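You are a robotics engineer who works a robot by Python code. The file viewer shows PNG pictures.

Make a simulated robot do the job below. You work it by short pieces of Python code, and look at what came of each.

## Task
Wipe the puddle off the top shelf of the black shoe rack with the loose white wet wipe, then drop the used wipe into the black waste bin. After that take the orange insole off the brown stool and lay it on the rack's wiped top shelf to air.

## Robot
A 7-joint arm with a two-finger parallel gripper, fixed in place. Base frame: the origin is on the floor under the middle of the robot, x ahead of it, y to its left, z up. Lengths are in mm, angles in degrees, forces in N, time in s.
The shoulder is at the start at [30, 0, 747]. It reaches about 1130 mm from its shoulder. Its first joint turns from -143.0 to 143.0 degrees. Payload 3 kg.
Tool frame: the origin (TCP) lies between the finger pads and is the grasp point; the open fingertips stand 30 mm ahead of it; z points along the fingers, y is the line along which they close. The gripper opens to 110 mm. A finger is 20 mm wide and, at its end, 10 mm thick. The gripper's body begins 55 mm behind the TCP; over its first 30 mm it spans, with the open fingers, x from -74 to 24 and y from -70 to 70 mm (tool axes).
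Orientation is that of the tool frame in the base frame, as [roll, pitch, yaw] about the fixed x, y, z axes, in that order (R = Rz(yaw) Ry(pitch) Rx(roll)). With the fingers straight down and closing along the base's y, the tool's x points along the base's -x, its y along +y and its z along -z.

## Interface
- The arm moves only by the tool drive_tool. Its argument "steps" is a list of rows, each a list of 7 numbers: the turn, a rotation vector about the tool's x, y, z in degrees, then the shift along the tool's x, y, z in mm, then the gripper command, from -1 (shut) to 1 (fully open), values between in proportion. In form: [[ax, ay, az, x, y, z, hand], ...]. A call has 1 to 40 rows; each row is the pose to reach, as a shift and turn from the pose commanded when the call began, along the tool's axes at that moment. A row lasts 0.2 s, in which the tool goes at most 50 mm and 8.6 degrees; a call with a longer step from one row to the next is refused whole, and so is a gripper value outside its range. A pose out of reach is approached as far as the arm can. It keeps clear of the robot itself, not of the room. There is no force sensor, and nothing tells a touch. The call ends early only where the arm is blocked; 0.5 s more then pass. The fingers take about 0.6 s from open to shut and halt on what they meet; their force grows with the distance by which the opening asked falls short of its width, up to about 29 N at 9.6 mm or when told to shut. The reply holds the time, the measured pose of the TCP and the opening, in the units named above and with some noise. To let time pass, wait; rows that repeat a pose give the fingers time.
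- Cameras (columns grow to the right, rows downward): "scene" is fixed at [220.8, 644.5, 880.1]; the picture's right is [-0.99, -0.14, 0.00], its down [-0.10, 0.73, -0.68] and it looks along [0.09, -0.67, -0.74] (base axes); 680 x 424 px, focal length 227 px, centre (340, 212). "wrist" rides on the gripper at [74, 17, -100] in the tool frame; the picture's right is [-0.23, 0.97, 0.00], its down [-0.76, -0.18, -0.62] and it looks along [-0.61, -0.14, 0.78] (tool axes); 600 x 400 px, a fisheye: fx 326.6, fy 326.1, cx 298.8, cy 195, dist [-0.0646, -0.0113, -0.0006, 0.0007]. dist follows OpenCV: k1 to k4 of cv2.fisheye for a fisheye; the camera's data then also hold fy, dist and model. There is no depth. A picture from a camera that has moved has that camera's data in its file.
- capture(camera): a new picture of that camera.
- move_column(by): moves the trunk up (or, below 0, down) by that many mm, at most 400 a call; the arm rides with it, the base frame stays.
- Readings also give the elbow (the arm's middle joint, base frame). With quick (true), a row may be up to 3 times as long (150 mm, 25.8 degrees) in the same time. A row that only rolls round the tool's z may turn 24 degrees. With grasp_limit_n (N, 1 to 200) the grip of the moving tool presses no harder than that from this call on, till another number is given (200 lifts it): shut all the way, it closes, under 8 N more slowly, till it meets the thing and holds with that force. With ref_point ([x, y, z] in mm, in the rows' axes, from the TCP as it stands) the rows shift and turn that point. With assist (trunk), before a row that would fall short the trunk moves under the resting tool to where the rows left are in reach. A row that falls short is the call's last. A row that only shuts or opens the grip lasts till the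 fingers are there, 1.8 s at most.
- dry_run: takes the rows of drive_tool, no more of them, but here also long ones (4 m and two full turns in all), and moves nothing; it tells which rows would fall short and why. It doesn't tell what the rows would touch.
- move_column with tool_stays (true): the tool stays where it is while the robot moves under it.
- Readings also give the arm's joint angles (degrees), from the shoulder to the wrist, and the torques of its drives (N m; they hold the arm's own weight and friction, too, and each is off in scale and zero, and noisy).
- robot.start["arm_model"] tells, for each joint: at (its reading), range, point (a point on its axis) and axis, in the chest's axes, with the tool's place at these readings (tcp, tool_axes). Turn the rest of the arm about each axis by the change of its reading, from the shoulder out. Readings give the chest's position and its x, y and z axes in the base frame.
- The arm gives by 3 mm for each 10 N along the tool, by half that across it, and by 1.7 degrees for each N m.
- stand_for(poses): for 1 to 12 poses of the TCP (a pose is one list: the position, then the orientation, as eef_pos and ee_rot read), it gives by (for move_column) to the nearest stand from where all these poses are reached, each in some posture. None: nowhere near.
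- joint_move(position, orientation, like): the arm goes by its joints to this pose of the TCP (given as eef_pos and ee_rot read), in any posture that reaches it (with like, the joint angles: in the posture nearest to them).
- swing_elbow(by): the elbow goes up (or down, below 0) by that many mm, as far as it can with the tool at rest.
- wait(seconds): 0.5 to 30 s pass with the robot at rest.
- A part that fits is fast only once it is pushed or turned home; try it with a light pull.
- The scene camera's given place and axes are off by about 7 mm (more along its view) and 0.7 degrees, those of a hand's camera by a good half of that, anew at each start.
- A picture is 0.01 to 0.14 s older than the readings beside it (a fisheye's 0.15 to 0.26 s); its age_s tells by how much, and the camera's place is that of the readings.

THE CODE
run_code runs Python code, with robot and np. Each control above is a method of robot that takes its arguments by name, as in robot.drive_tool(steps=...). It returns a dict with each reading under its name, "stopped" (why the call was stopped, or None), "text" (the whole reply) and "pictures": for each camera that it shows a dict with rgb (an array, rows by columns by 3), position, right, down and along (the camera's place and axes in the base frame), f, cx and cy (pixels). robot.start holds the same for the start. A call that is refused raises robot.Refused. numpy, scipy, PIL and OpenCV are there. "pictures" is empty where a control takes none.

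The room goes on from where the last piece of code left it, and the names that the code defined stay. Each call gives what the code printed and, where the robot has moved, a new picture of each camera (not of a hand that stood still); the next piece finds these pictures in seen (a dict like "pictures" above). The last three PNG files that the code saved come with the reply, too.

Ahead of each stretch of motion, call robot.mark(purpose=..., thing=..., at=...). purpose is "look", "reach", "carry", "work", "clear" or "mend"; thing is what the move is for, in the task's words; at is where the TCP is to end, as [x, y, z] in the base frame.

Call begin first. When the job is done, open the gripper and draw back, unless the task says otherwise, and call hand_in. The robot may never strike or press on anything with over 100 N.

Request:
begin()

```text
The code runs in /workdir/runs/start0.
time_s: 0.0
eef_pos: [575.8, 133.4, 708.9]
ee_rot: [180.0, 0.0, 180.0]
opening: 109.8
joint angles: [-7.3, 14.3, -7.0, 22.3, 13.8, 16.0, 7.6]
joint torques: [1.47, -17.76, 2.95, -1.67, -0.11, 0.01, -0.15]
elbow: [416.4, 112.8, 1127.6]
trunk travel left (down, up): [-125.0, 365.0]
chest position: [0.5, -1.0, 829.5]
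chest axes: [[1.0, -0.0002, -0.0006], [0.0002, 1.0, 0.0], [0.0006, 0.0, 1.0]]
at 0 s; pictures: scene, wrist
```

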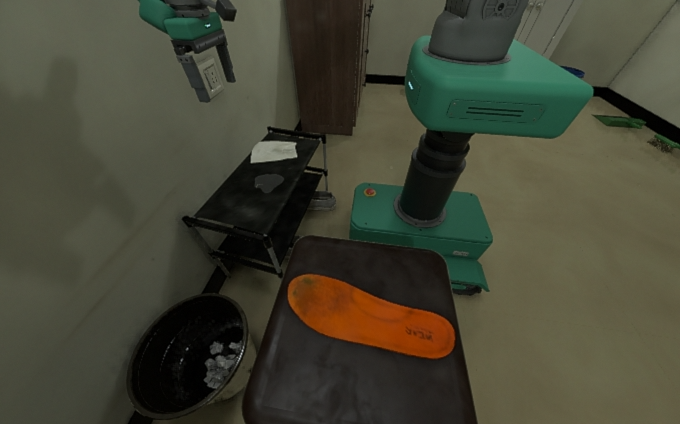

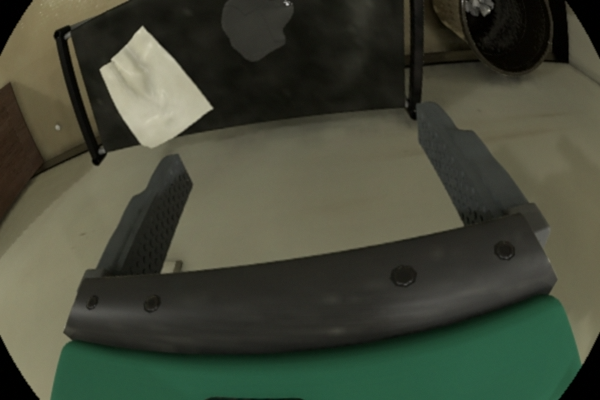

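```python
from PIL import Image
import cv2, os
print(robot.start.keys())
for k,v in robot.start.items():
    if k not in('pictures','text'): print(k,v)
for c,p in robot.start['pictures'].items():
    print(c,{k:v for k,v in p.items() if k!='rgb'})
def up(img,box,s,name,gain=1.0):
    x0,y0,x1,y1=box
    im=np.clip((img[y0:y1,x0:x1]/255.)**(1/gain)*255,0,255).astype(np.uint8)
    im=cv2.resize(im,None,fx=s,fy=s,interpolation=cv2.INTER_CUBIC)
    Image.fromarray(im).save(name)
P0=robot.start['pictures']
up(P0['scene']['rgb'],(170,100,350,300),6,'a.png',1.5)
up(P0['wrist']['rgb'],(0,0,600,200),3,'b.png',1.4)
up(P0['scene']['rgb'],(110,220,500,424),4,'c.png',1.4)
print(os.getcwd(),os.listdir('.'))
```

```text
dict_keys(['stopped', 'text', 'time_s', 'eef_pos', 'ee_rot', 'opening', 'joint angles', 'joint torques', 'elbow', 'trunk travel left (down, up)', 'chest position', 'chest axes', 'pictures', 'arm_model'])
stopped None
time_s 0.0
eef_pos [575.8, 133.4, 708.9]
ee_rot [180.0, 0.0, 180.0]
opening 109.8
joint angles [-7.3, 14.3, -7.0, 22.3, 13.8, 16.0, 7.6]
joint torques [1.47, -17.76, 2.95, -1.67, -0.11, 0.01, -0.15]
elbow [416.4, 112.8, 1127.6]
trunk travel left (down, up) [-125.0, 365.0]
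chest position [0.5, -1.0, 829.5]
chest axes [[1.0, -0.0002, -0.0006], [0.0002, 1.0, 0.0], [0.0006, 0.0, 1.0]]
arm_model {'at': [-7.31, 14.29, -6.97, 22.3, 13.77, 15.97, 7.59], 'range': [[-141.0, 141.0], [-24.0, 37.0], [-36.0, 36.0], [-17.0, 37.0], [-164.0, 164.0], [-39.0, 39.0], [-172.0, 172.0]], 'point': [[29.5, 0.0, -83.5], [81.1, 6.6, 134.5], [176.7, 27.7, 239.7], [417.5, 111.6, 296.9], [470.5, 118.6, 248.7], [574.4, 132.5, 76.2], [574.5, 132.5, 16.2]], 'axis': [[0.0006, 0.0, -1.0], [-0.3819, 2.9756, -0.0002], [1.4549, 0.1867, -1.3596], [-1.1443, 3.767, -0.7074], [0.7361, 0.0978, -0.6698], [-0.3955, 2.9738, -0.0003], [0.0007, 0.0, -1.0]], 'slides': [False, False, False, False, False, False, False], 'tcp': [574.6, 132.5, -118.8], 'tool_axes': [[-1.0, 0.0003, -0.0007], [0.0003, 1.0, 0.0], [0.0007, 0.0, -1.0]]}
scene {'position': array([220.8, 644.5, 880.1]), 'right': array([-0.9908, -0.1354,  0.    ]), 'down': array([-0.0998,  0.7302, -0.6759]), 'along': array([ 0.0915, -0.6696, -0.737 ]), 'f': 227.3, 'cx': 340.0, 'cy': 212.0, 'age_s': 0.089}
wrist {'position': array([500.1, 150.7, 808.8]), 'right': array([ 2.270e-01,  9.739e-01, -8.000e-04]), 'down': array([ 0.7622, -0.1771,  0.6226]), 'along': array([ 0.6063, -0.1419, -0.7825]), 'f': 326.6, 'cx': 298.8, 'cy': 195.0, 'fy': 326.1, 'dist': array([-0.0646, -0.0113, -0.0006,  0.0007]), 'model': 'fisheye', 'age_s': 0.237}
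/workdir/runs/start0 ['now.json', '.link', '.new', 'a.png', '.mark', 'c.png', '.shown', 'printed.txt', 'pics', 'b.png']
at 0 s; pictures: a.png, b.png, c.png
```

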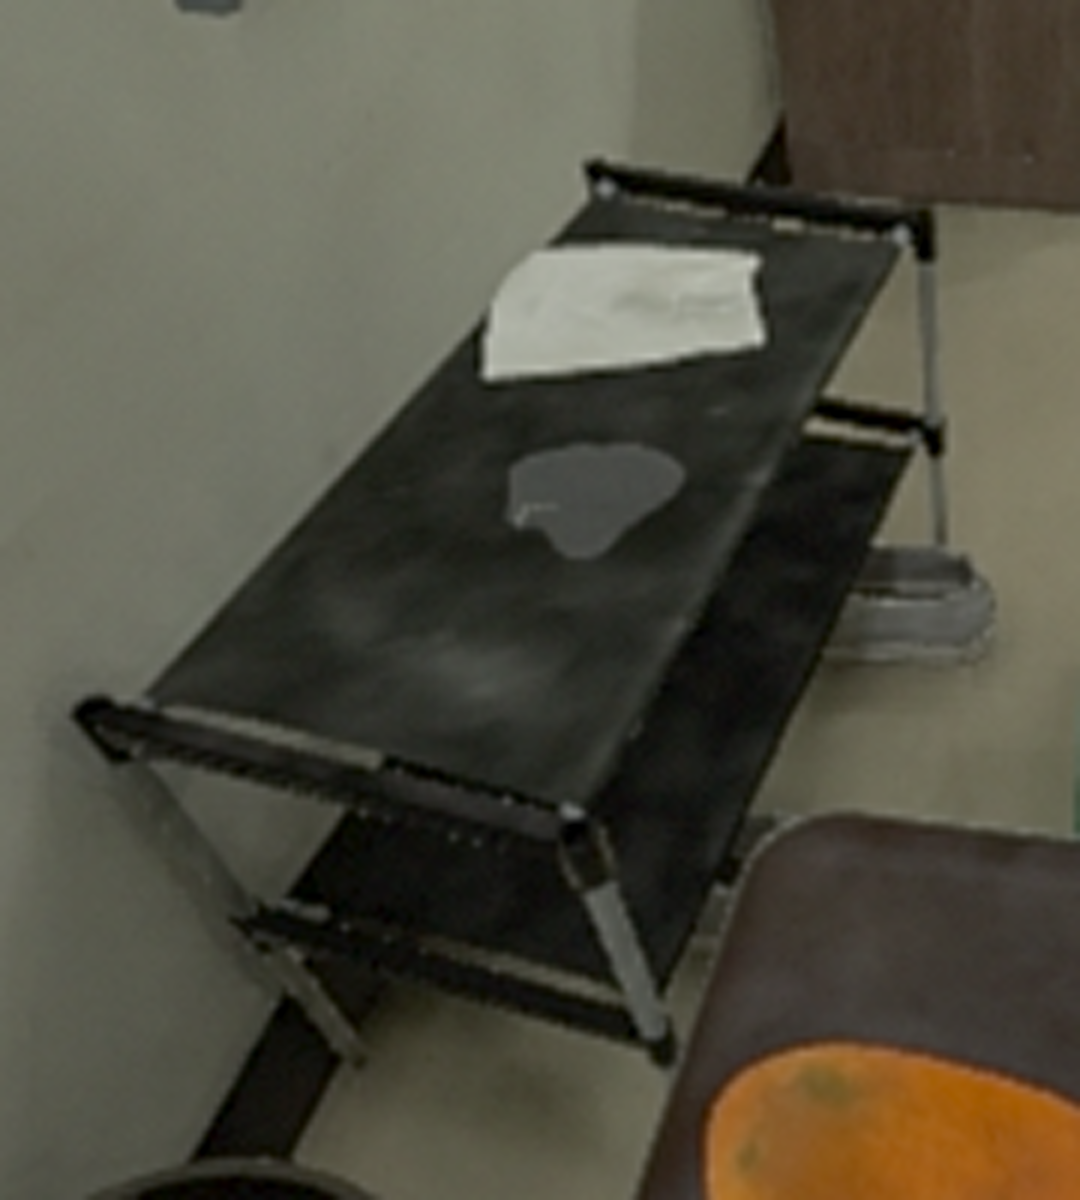

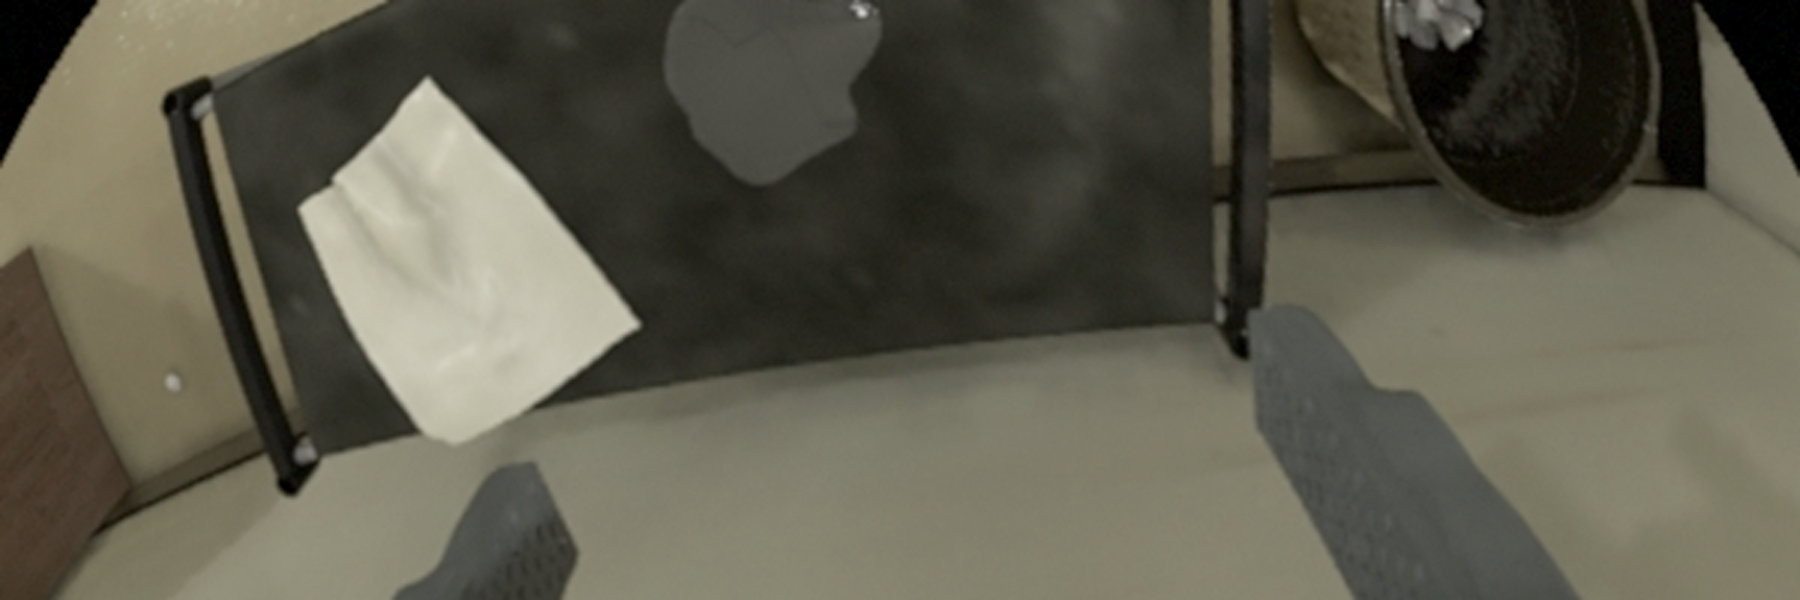

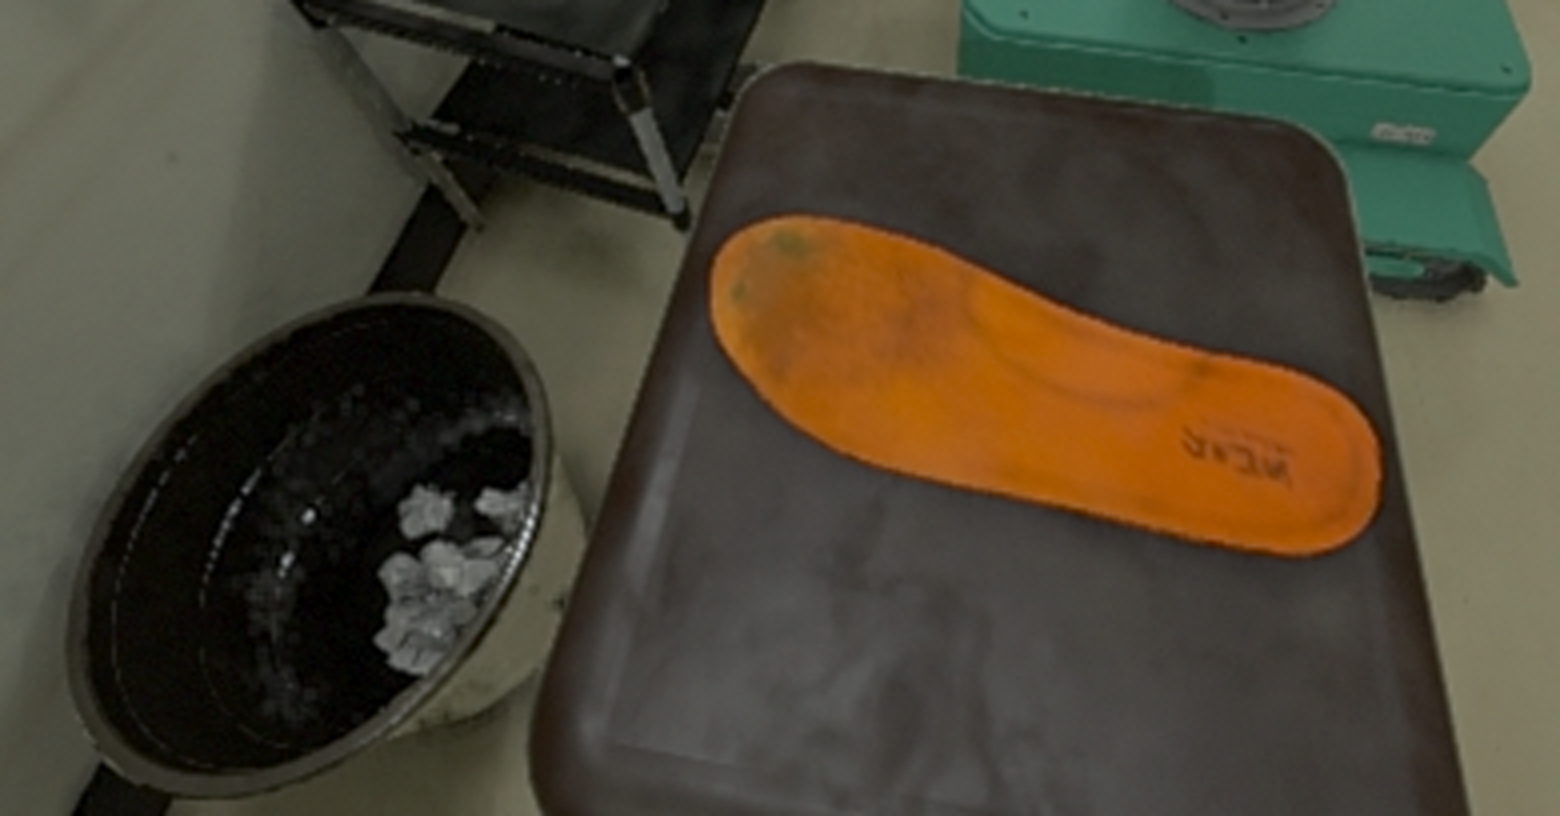

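```python
from scipy.spatial.transform import Rotation as Rot
np.set_printoptions(precision=1,suppress=True)
def ray(p,uv):
    u,v=uv
    if p.get('model')=='fisheye':
        K=np.array([[p['f'],0,p['cx']],[0,p['fy'],p['cy']],[0,0,1.]])
        x=(u-p['cx'])/p['f']; y=(v-p['cy'])/p['fy']
        td=np.hypot(x,y); th=td
        k=p['dist']
        for i in range(30):
            f=th*(1+k[0]*th**2+k[1]*th**4+k[2]*th**6+k[3]*th**8)-td
            df=1+3*k[0]*th**2+5*k[1]*th**4+7*k[2]*th**6+9*k[3]*th**8
            th-=f/df
        s=np.sin(th)/max(td,1e-9)
        d=np.array([x*s,y*s,np.cos(th)])
    else:
        d=np.array([(u-p['cx'])/p['f'],(v-p['cy'])/p['f'],1.])
    D=d[0]*np.array(p['right'])+d[1]*np.array(p['down'])+d[2]*np.array(p['along'])
    return np.array(p['position'],float),D/np.linalg.norm(D)
def proj(p,X):
    X=np.atleast_2d(X)-np.array(p['position'])
    x=X@np.array(p['right']);y=X@np.array(p['down']);z=X@np.array(p['along'])
    if p.get('model')=='fisheye':
        r=np.hypot(x,y);th=np.arctan2(r,z);k=p['dist']
        td=th*(1+k[0]*th**2+k[1]*th**4+k[2]*th**6+k[3]*th**8)
        return np.stack([p['cx']+p['f']*td*x/r,p['cy']+p['fy']*td*y/r],1)
    return np.stack([p['cx']+p['f']*x/z,p['cy']+p['f']*y/z],1)
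def tri(*obs):
    A=np.zeros((3,3));b=np.zeros(3);rs=[]
    for p,uv in obs:
        o,d=ray(p,uv);M=np.eye(3)-np.outer(d,d);A+=M;b+=M@o;rs.append((o,M))
    X=np.linalg.solve(A,b)
    return X,np.array([np.linalg.norm(M@(X-o)) for o,M in rs])
def onz(p,uv,z):
    o,d=ray(p,uv);return o+d*(z-o[2])/d[2]
def px(xy,box,s): return ((xy[0]+.5)/s-.5+box[0],(xy[1]+.5)/s-.5+box[1])
S0,W0=P0['scene'],P0['wrist']
pairs={'wA':((485,380),(640,324)),'wB':((765,345),(428,77)),'wC':((760,255),(299,208)),'wD':((535,250),(450,443)),
'farwall':((605,187),(305,452)),'farrob':((902,235),(203,106)),'nearwall':((140,705),(1222,312)),
'postfw':((595,165),(290,488)),'postfr':((922,215),(172,100)),'postnw':((90,712),(1243,352)),'pud_tip':((515,527),(855,130))}
for k,(a,b) in pairs.items():
    print(k,*tri((S0,px(a,(170,100),6)),(W0,px(b,(0,0),3))))
```

```text
wA [646.9 -11.6 379.2] [0.6 0.6]
wB [485.6 -72.7 378.5] [0.2 0.2]
wC [ 516.5 -172.5  381.4] [1.3 1.3]
wD [ 667.4 -136.6  393.7] [6.7 6.7]
farwall [ 650.7 -240.5  386.5] [1.3 1.3]
farrob [ 426.5 -218.5  376.8] [1.9 1.9]
nearwall [704.4 267.6 379. ] [2.4 2.4]
postfw [ 667.2 -264.8  389.6] [2.3 2.3]
postfr [ 412.4 -229.4  388.3] [0.5 0.5]
postnw [726.3 276.1 380.3] [1. 1.]
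pud_tip [580.6 112.  373.6] [0.5 0.5]
at 0 s; pictures: none, as the robot has not moved
```

```python
def ortho(p,xr,yr,z,s=2,gain=1.3,grid=50,name=None):
    # image: up=+x, left=+y
    xs=np.arange(xr[1],xr[0],-1/s); ys=np.arange(yr[1],yr[0],-1/s)
    X,Y=np.meshgrid(xs,ys,indexing='ij')
    uv=proj(p,np.stack([X.ravel(),Y.ravel(),np.full(X.size,z)],1)).astype(np.float32)
    im=cv2.remap(p['rgb'],uv[:,0].reshape(X.shape),uv[:,1].reshape(X.shape),cv2.INTER_CUBIC)
    im=np.clip((im/255.)**(1/gain)*255,0,255).astype(np.uint8).copy()
    if grid:
        for x in range(int(np.ceil(xr[0]/grid))*grid,int(xr[1]),grid):
            r=int((xr[1]-x)*s); 
            for y in range(int(np.ceil(yr[0]/grid))*grid,int(yr[1]),grid):
                c=int((yr[1]-y)*s); cv2.drawMarker(im,(c,r),(0,255,255),cv2.MARKER_CROSS,7,1)
            cv2.putText(im,str(x),(2,r+4),0,0.45,(255,255,0),1)
        for y in range(int(np.ceil(yr[0]/grid))*grid,int(yr[1]),grid):
            cv2.putText(im,str(y),(int((yr[1]-y)*s)-12,12),0,0.45,(255,255,0),1)
    if name: Image.fromarray(im).save(name)
    return im
a=ortho(S0,(380,760),(-300,330),377,2,name='a.png');b=ortho(W0,(380,760),(-300,330),377,2,name='b.png')
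up(W0['rgb'],(85,15,225,160),8,'c.png',0.6)
```

```text
at 0 s; pictures: a.png, b.png, c.png
```

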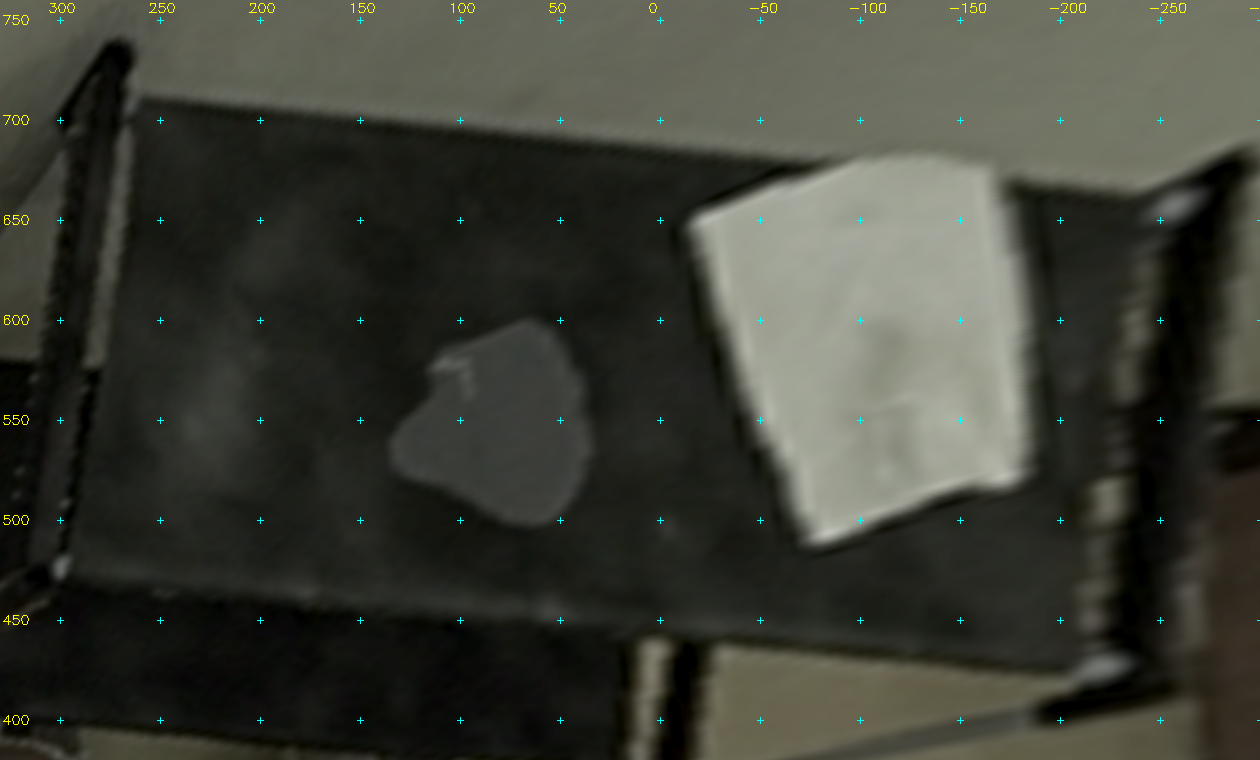

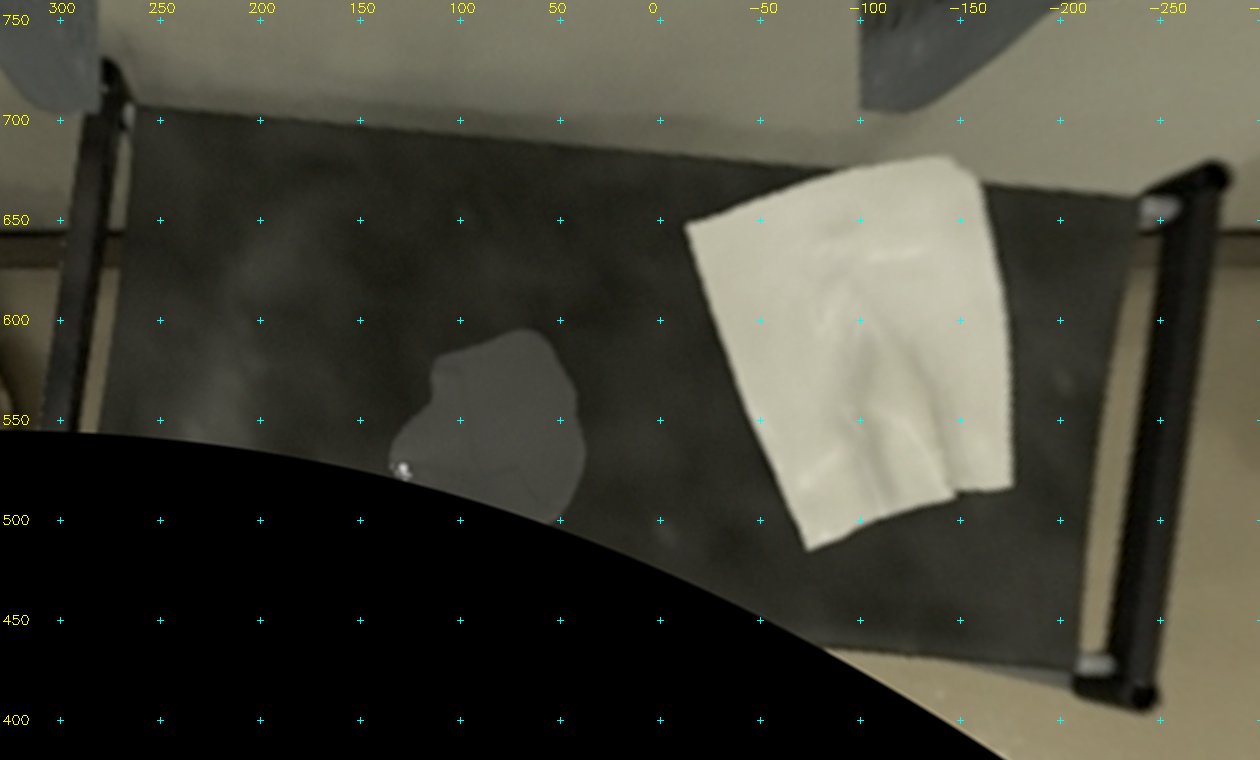

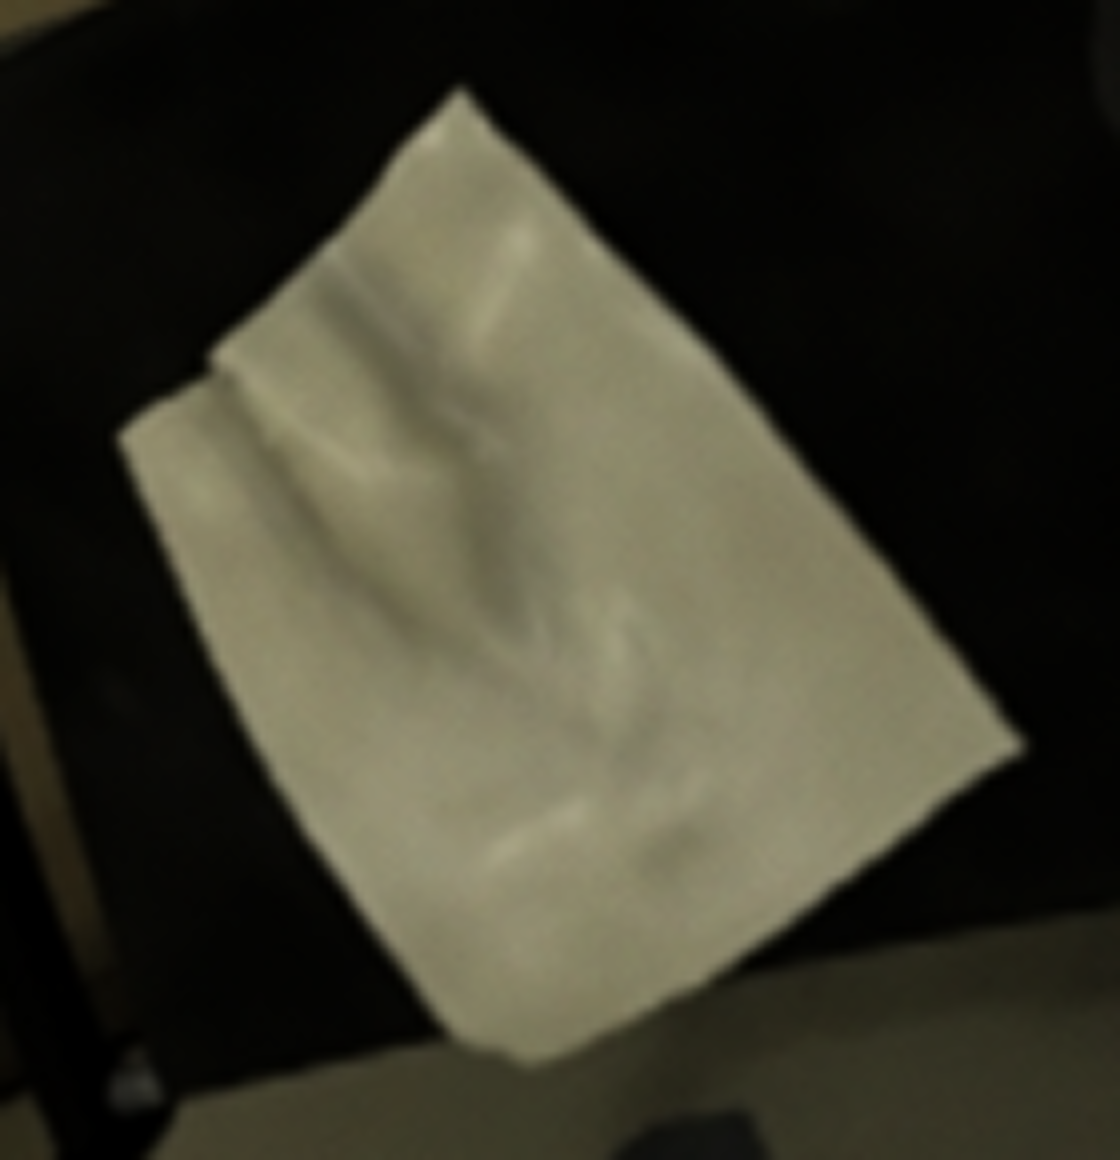

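```python
for uv in [(1300,163),(1230,170),(200,460),(120,500)]:
    print('wall foot',onz(W0,px(uv,(0,0),3),0))
for uv in [(420,320),(400,280),(170,800)]:
    print('wall foot scene',onz(S0,px(uv,(110,220),4),0))
up(S0['rgb'],(130,0,260,115),8,'a.png',1.4)
up(W0['rgb'],(400,0,600,120),7,'b.png',1.8)

def Rof(e): return Rot.from_euler('xyz',e,degrees=True)
def down(yaw): return Rof([180,0,180+yaw])
cmd={'p':np.array(robot.start['eef_pos'],float),'R':Rof(robot.start['ee_rot']),'g':1.0}
def g_of(mm): return mm/55.-1
def rows_from(poses):
    out=[]
    for p,R,g in poses:
        out.append([*(cmd['R'].inv()*R).as_rotvec(degrees=True),*cmd['R'].inv().apply(np.array(p)-cmd['p']),float(np.clip(g,-1,1))])
    return [[round(float(v),3) for v in r] for r in out]
from scipy.spatial.transform import Slerp
from scipy.ndimage import gaussian_filter1d
def path(wps,v=40,w=7,blend=25,ramp=2.0,start=None):
    """wps: list of (p,R,g); v mm per row; w deg per row; rounded corners, eased ends"""
    st=start or (cmd['p'],cmd['R'],cmd['g'])
    pts=[st]+[(np.array(p,float),R,g) for p,R,g in wps]
    L=[0]
    for a,b in zip(pts[:-1],pts[1:]):
        L.append(L[-1]+max(np.linalg.norm(b[0]-a[0]),np.degrees((a[1].inv()*b[1]).magnitude())*v/w,1e-3))
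    L=np.array(L);n=max(int(L[-1]*2),10);s=np.linspace(0,L[-1],n)
    Pm=np.stack([np.interp(s,L,[q[0][i] for q in pts]) for i in range(3)],1)
    if blend>0 and len(pts)>2:
        sig=blend/(s[1]-s[0])/2;m=min(int(4*sig)+1,n-1)
        ext=np.vstack([2*Pm[0]-Pm[m:0:-1],Pm,2*Pm[-1]-Pm[-2:-m-2:-1]])
        Pm=gaussian_filter1d(ext,sig,axis=0,mode='nearest')[m:m+n]
    sl=Slerp(L,Rot.concatenate([q[1] for q in pts]))
    N=int(np.ceil(L[-1]/v+ramp))
    t=(np.arange(N*20)+.5)/20
    sp=np.minimum(1,np.minimum(t,N-t)/max(ramp,1e-6));c=np.cumsum(sp);c=c/c[-1]*L[-1]
    ss=np.clip(c[19::20],0,L[-1])
    return [(np.array([np.interp(x,s,Pm[:,i]) for i in range(3)]),sl(x),float(np.interp(x,L,[q[2] for q in pts]))) for x in ss]
log=[]
def go(poses,**kw):
    assert len(poses)<=40,len(poses)
    r=robot.drive_tool(steps=rows_from(poses),**kw)
    cmd['p'],cmd['R'],cmd['g']=np.array(poses[-1][0],float),poses[-1][1],poses[-1][2]
    log.append(r)
    print('t',r['time_s'],'pos',r['eef_pos'],'rot',r['ee_rot'],'open',r['opening'],'err',np.array(r['eef_pos'])-cmd['p'],'stopped',r['stopped'])
    print('   q',r['joint angles'],'tq',r['joint torques'],'elbow',r['elbow'],'chest',r['chest position'])
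    if r['stopped']: print(r['text'])
    return r
def dry(poses):
    r=robot.dry_run(steps=rows_from(poses));print(r['text']);return r
pl=path([((565,-116,480),down(15),g_of(64)),((565,-116,405),down(15),g_of(64)),((545,170,405),down(0),-1),((545,170,560),down(0),-1),((580,520,560),down(30),-1)],v=45)
print(len(pl));dry(pl);
```

```text
wall foot [741.4 459.2   0. ]
wall foot [741.8 390.3   0. ]
wall foot [ 745.9 -773.2    0. ]
wall foot [ 744.9 -983.3    0. ]
wall foot scene [749.7 368.    0. ]
wall foot scene [789.8 333.    0. ]
wall foot scene [753.2 715.5   0. ]
29
every row is in reach
at 0 s; pictures: scene, wrist, a.png, b.png
```

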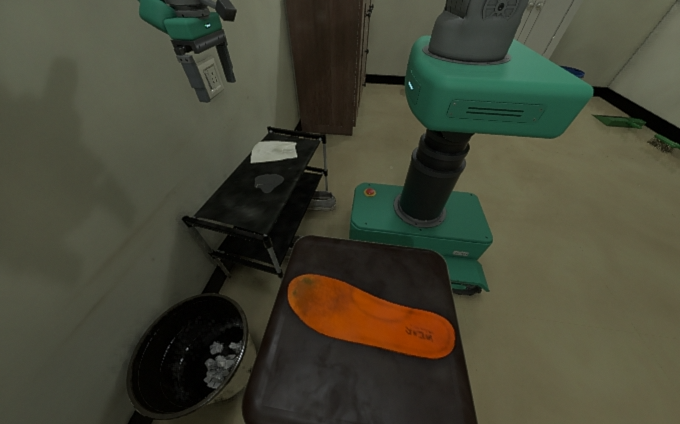

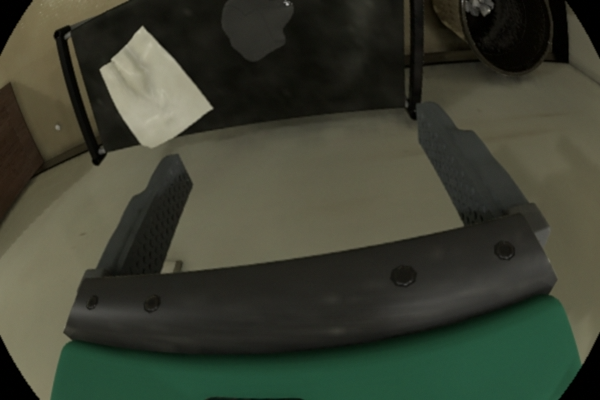

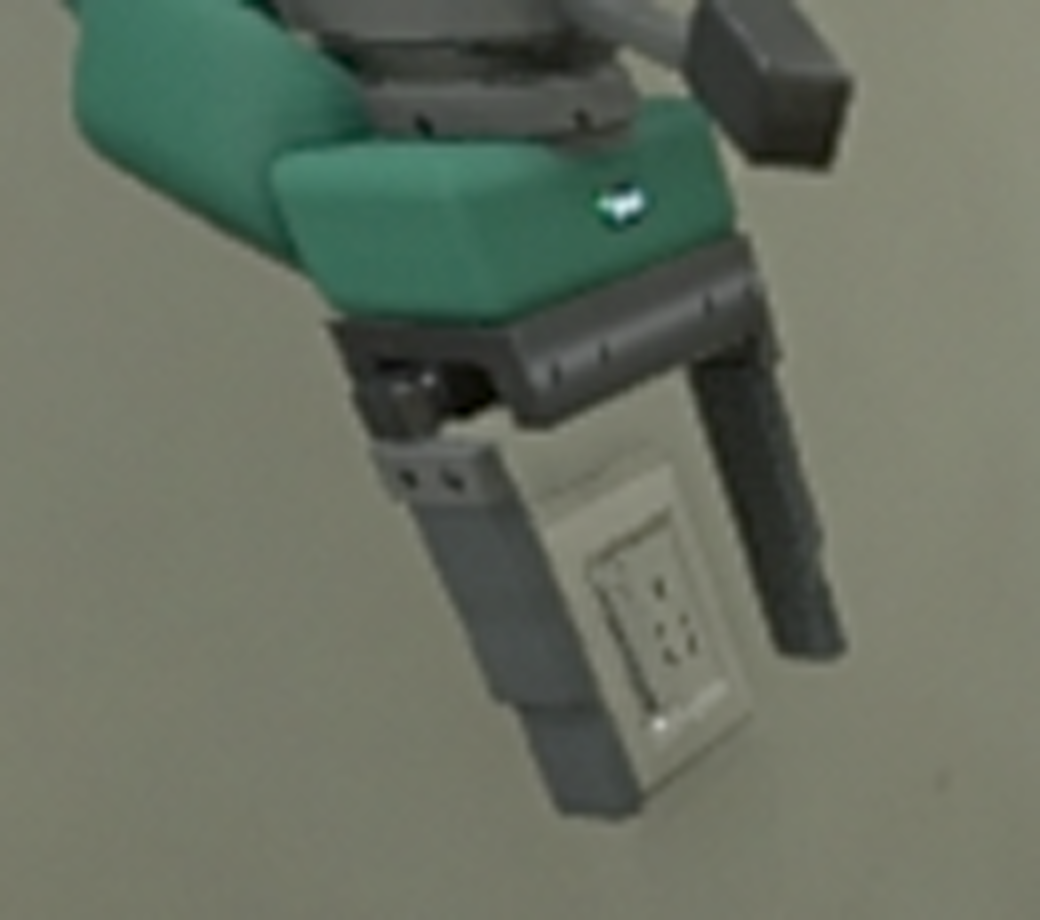

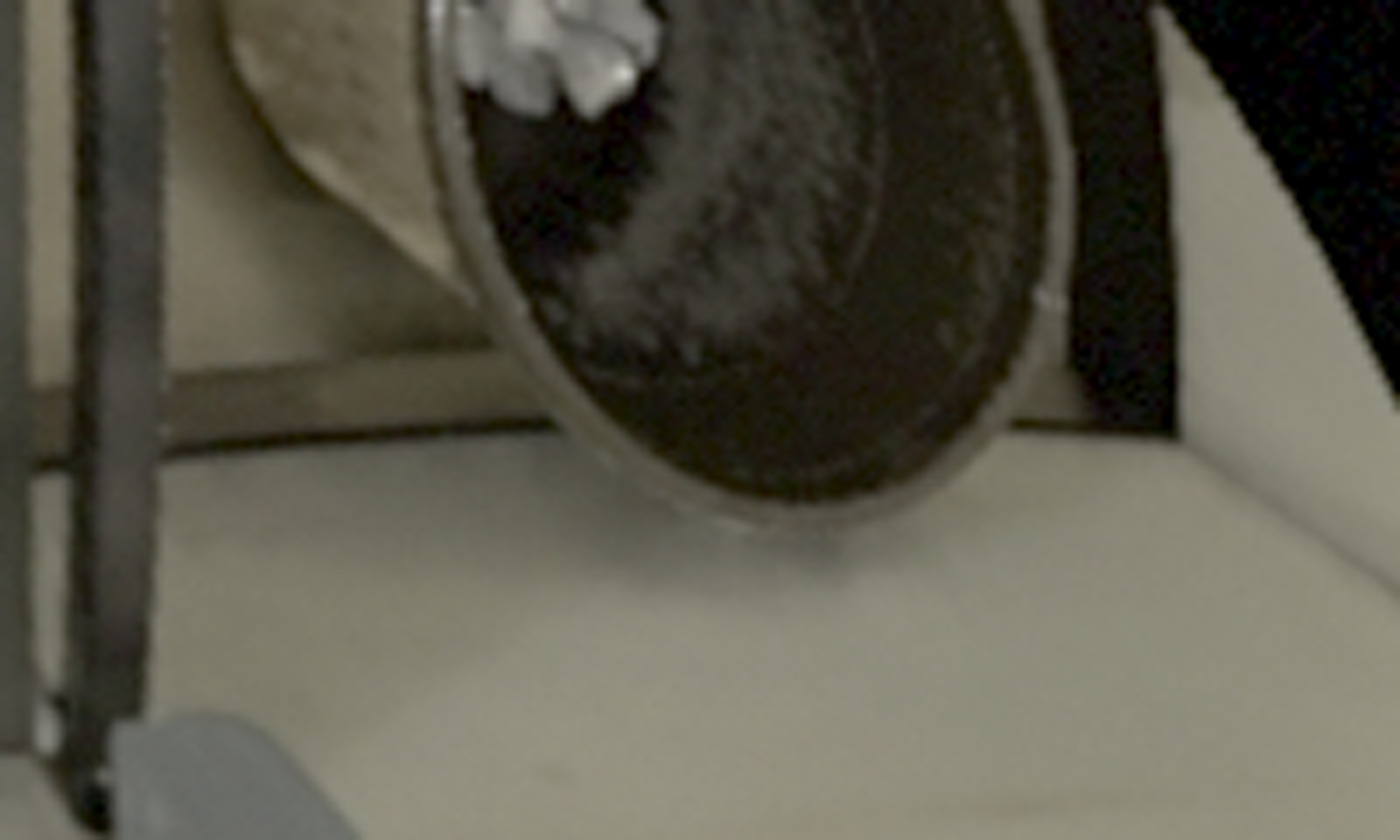

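```python
robot.mark(purpose='reach',thing='white wet wipe',at=[565,-114,406])
r=go(path([((565,-114,520),down(13),g_of(72)),((565,-114,465),down(15),g_of(68))],v=45,blend=60))
```

```text
t 3.6 pos [564.3, -114.9, 466.7] rot [-179.9, 0.0, -164.8] open 68.0 err [-0.7 -0.9  1.7] stopped None
   q [9.6, 23.6, 2.7, 22.0, -5.2, 7.0, -25.0] tq [1.03, -17.03, 0.79, -0.08, 0.0, -0.03, -0.18] elbow [487.2, -103.8, 932.2] chest [0.6, -1.0, 829.5]
at 4 s; pictures: scene, wrist
```

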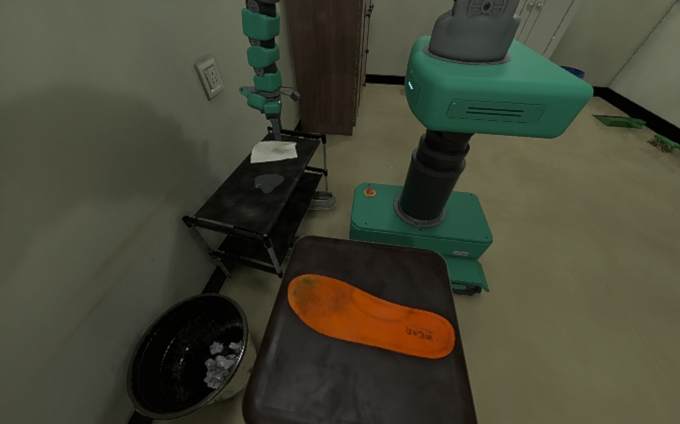

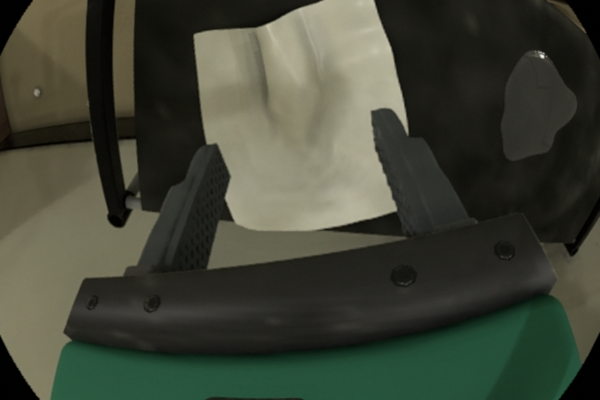

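```python
W1=seen['wrist'];S1=seen['scene']
print({k:v for k,v in W1.items() if k!='rgb'})
a=ortho(W1,(440,720),(-280,180),377,2.5,name='a.png');b=ortho(W0,(440,720),(-280,180),377,2.5,name='b.png')
up(W1['rgb'],(80,0,600,260),3,'c.png',1.2)
```

```text
{'position': array([ 487.4, -117.9,  566.6]), 'right': array([-0.,  1., -0.]), 'down': array([0.8, 0. , 0.6]), 'along': array([ 0.6,  0. , -0.8]), 'f': 326.6, 'cx': 298.8, 'cy': 195.0, 'fy': 326.1, 'dist': array([-0.1, -0. , -0. ,  0. ]), 'model': 'fisheye', 'age_s': 0.213}
at 4 s; pictures: a.png, b.png, c.png
```

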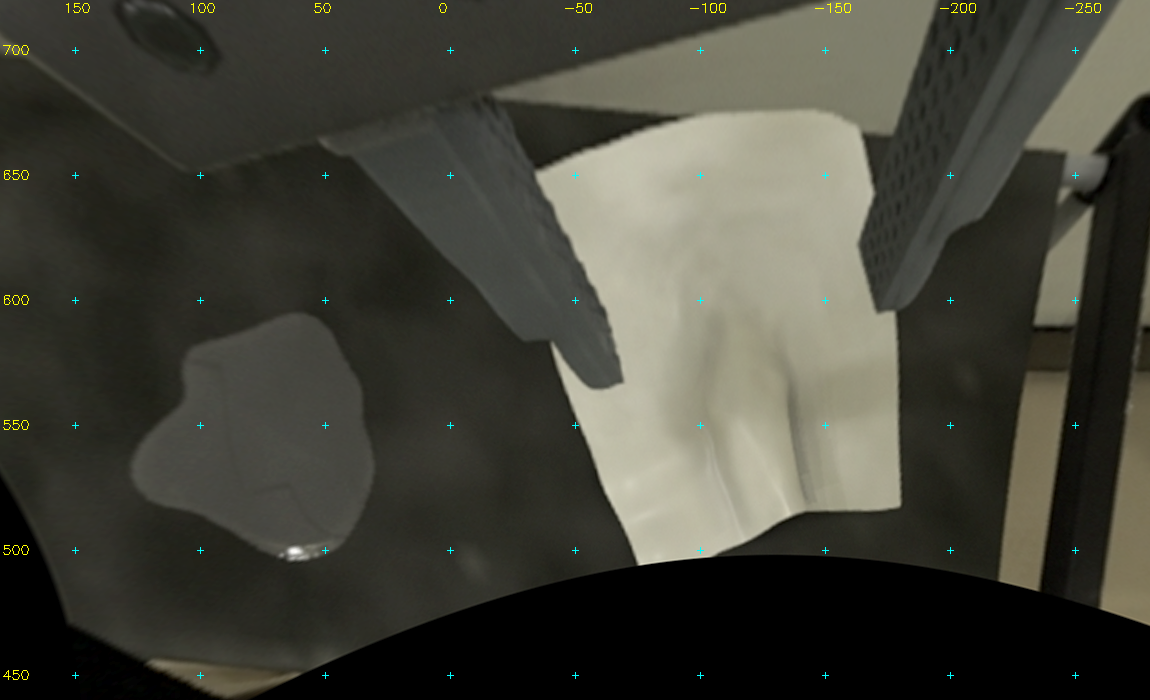

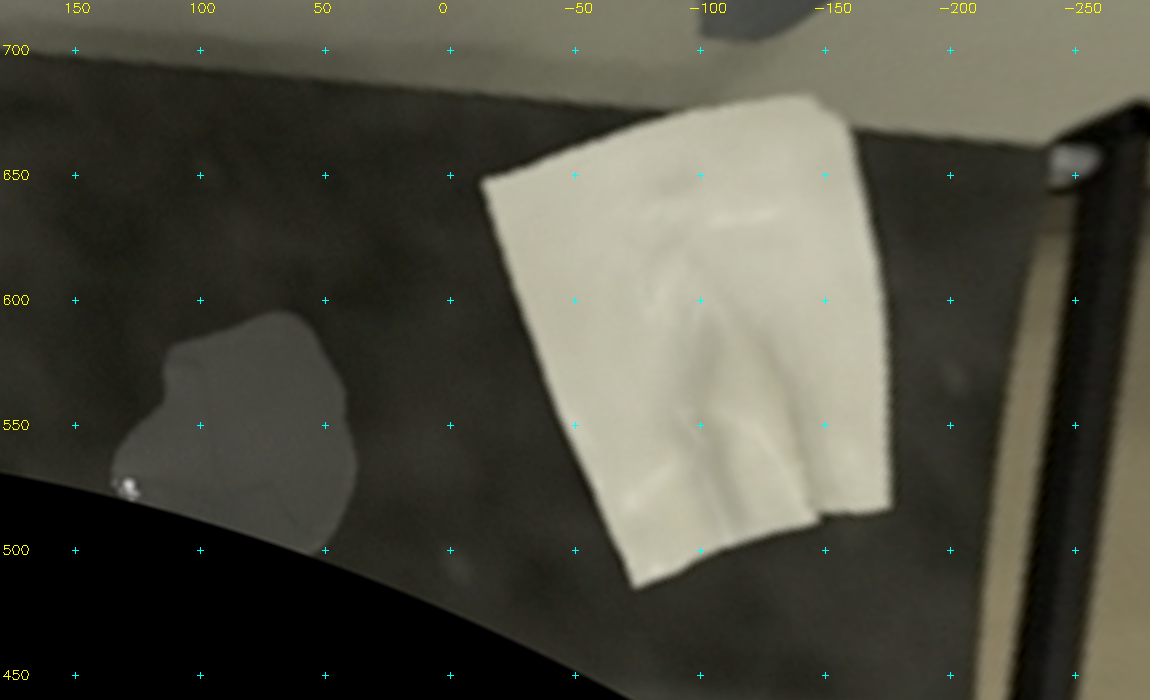

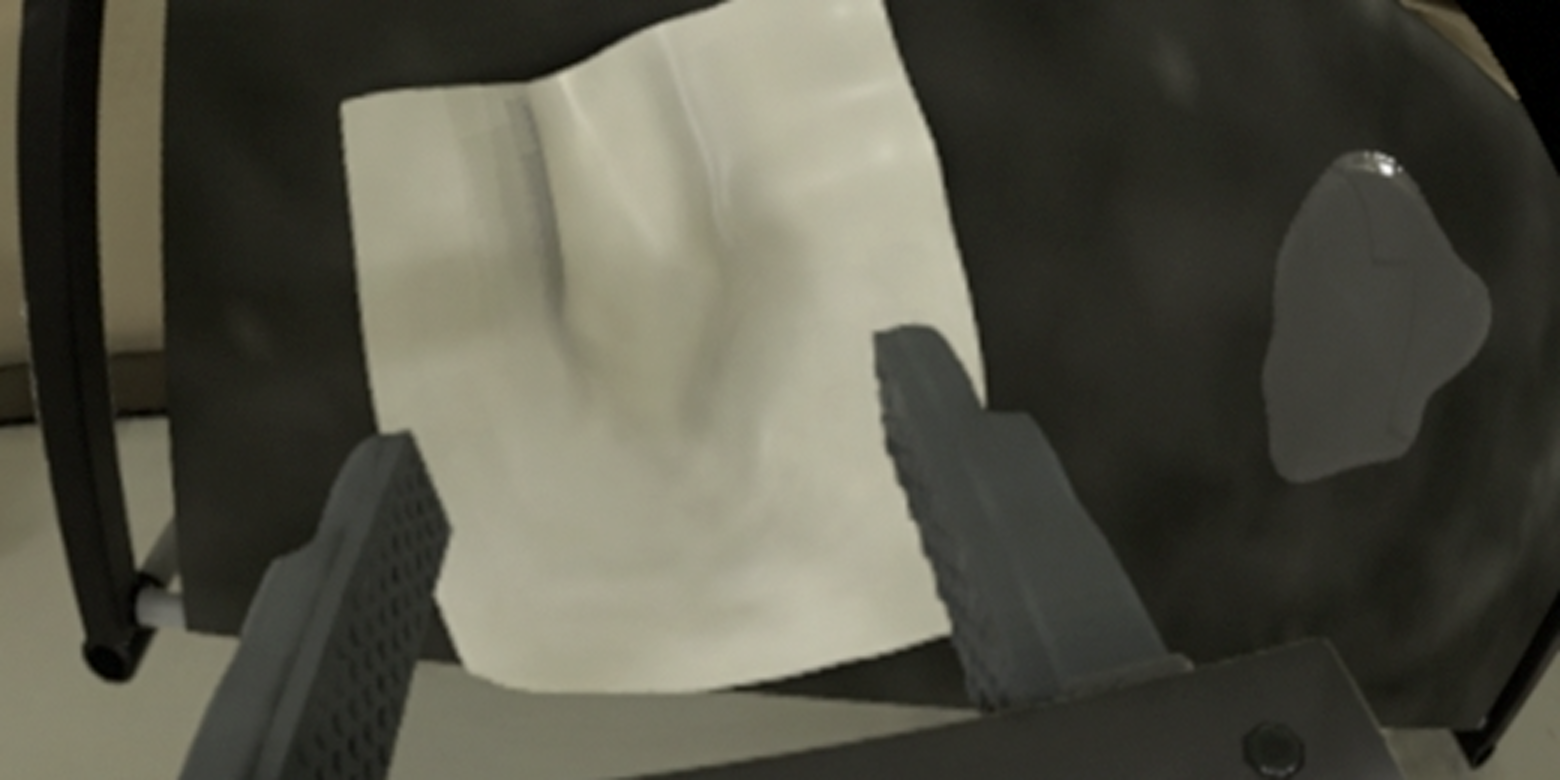

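```python
from scipy.optimize import least_squares
def adj(p,x):
    A=np.stack([p['right'],p['down'],p['along']],1)
    q=dict(p);q['position']=np.array(p['position'])+A@x[:3]
    B=A@Rot.from_rotvec(np.radians(x[3:6])).as_matrix()
    q['right'],q['down'],q['along']=B.T
    return q
# puddle contour, subpixel
def contour(p,box,lo,seed,s=6):
    x0,y0,x1,y1=box
    g=cv2.resize(p['rgb'][y0:y1,x0:x1].astype(np.float32)[:,:,2],None,fx=s,fy=s,interpolation=cv2.INTER_CUBIC)
    g=cv2.GaussianBlur(g,(0,0),3)
    m=(g>lo).astype(np.uint8)
    n,lab=cv2.connectedComponents(m);m=(lab==lab[int((seed[1]-y0)*s),int((seed[0]-x0)*s)]).astype(np.uint8)
    c=max(cv2.findContours(m,cv2.RETR_EXTERNAL,cv2.CHAIN_APPROX_NONE)[0],key=len)[:,0,:]
    return np.array([px(q,box,s) for q in c])
for p,a,b in[(W0,(255,30),(210,30)),(W1,(535,110),(490,110)),(S0,(268,182),(245,182))]:
    print(p['rgb'][a[1]-2:a[1]+3,a[0]-2:a[0]+3].mean((0,1)),p['rgb'][b[1]-2:b[1]+3,b[0]-2:b[0]+3].mean((0,1)))
up(W1['rgb'],(0,60,150,240),6,'a.png',1.5);up(W0['rgb'],(20,10,170,190),6,'b.png',1.5)
# where do the model fingertips project?
def toolpts(r_pos,R,pts): return R.apply(np.array(pts,float))+np.array(r_pos)
print(proj(W1,toolpts(r['eef_pos'],Rof(r['ee_rot']),[[10,34,30],[-10,34,30],[10,-34,30],[-10,-34,30],[10,44,30],[10,-44,30]])))
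print([px(q,(80,0),3) for q in[(875,332),(410,432),(452,530)]])
```

```text
[50.4 50.2 43.3] [27.4 26.4 21. ]
[50.9 51.3 44.8] [25.7 25.  20.4]
[38.1 40.  36.6] [16.2 17.3 13.4]
[[369.2 117.8]
 [374.1 155. ]
 [224.  147.7]
 [237.7 181.2]
 [390.6 114.2]
 [205.1 152.4]]
[(371.3333333333333, 110.33333333333333), (216.33333333333334, 143.66666666666666), (230.33333333333334, 176.33333333333334)]
at 4 s; pictures: a.png, b.png
```

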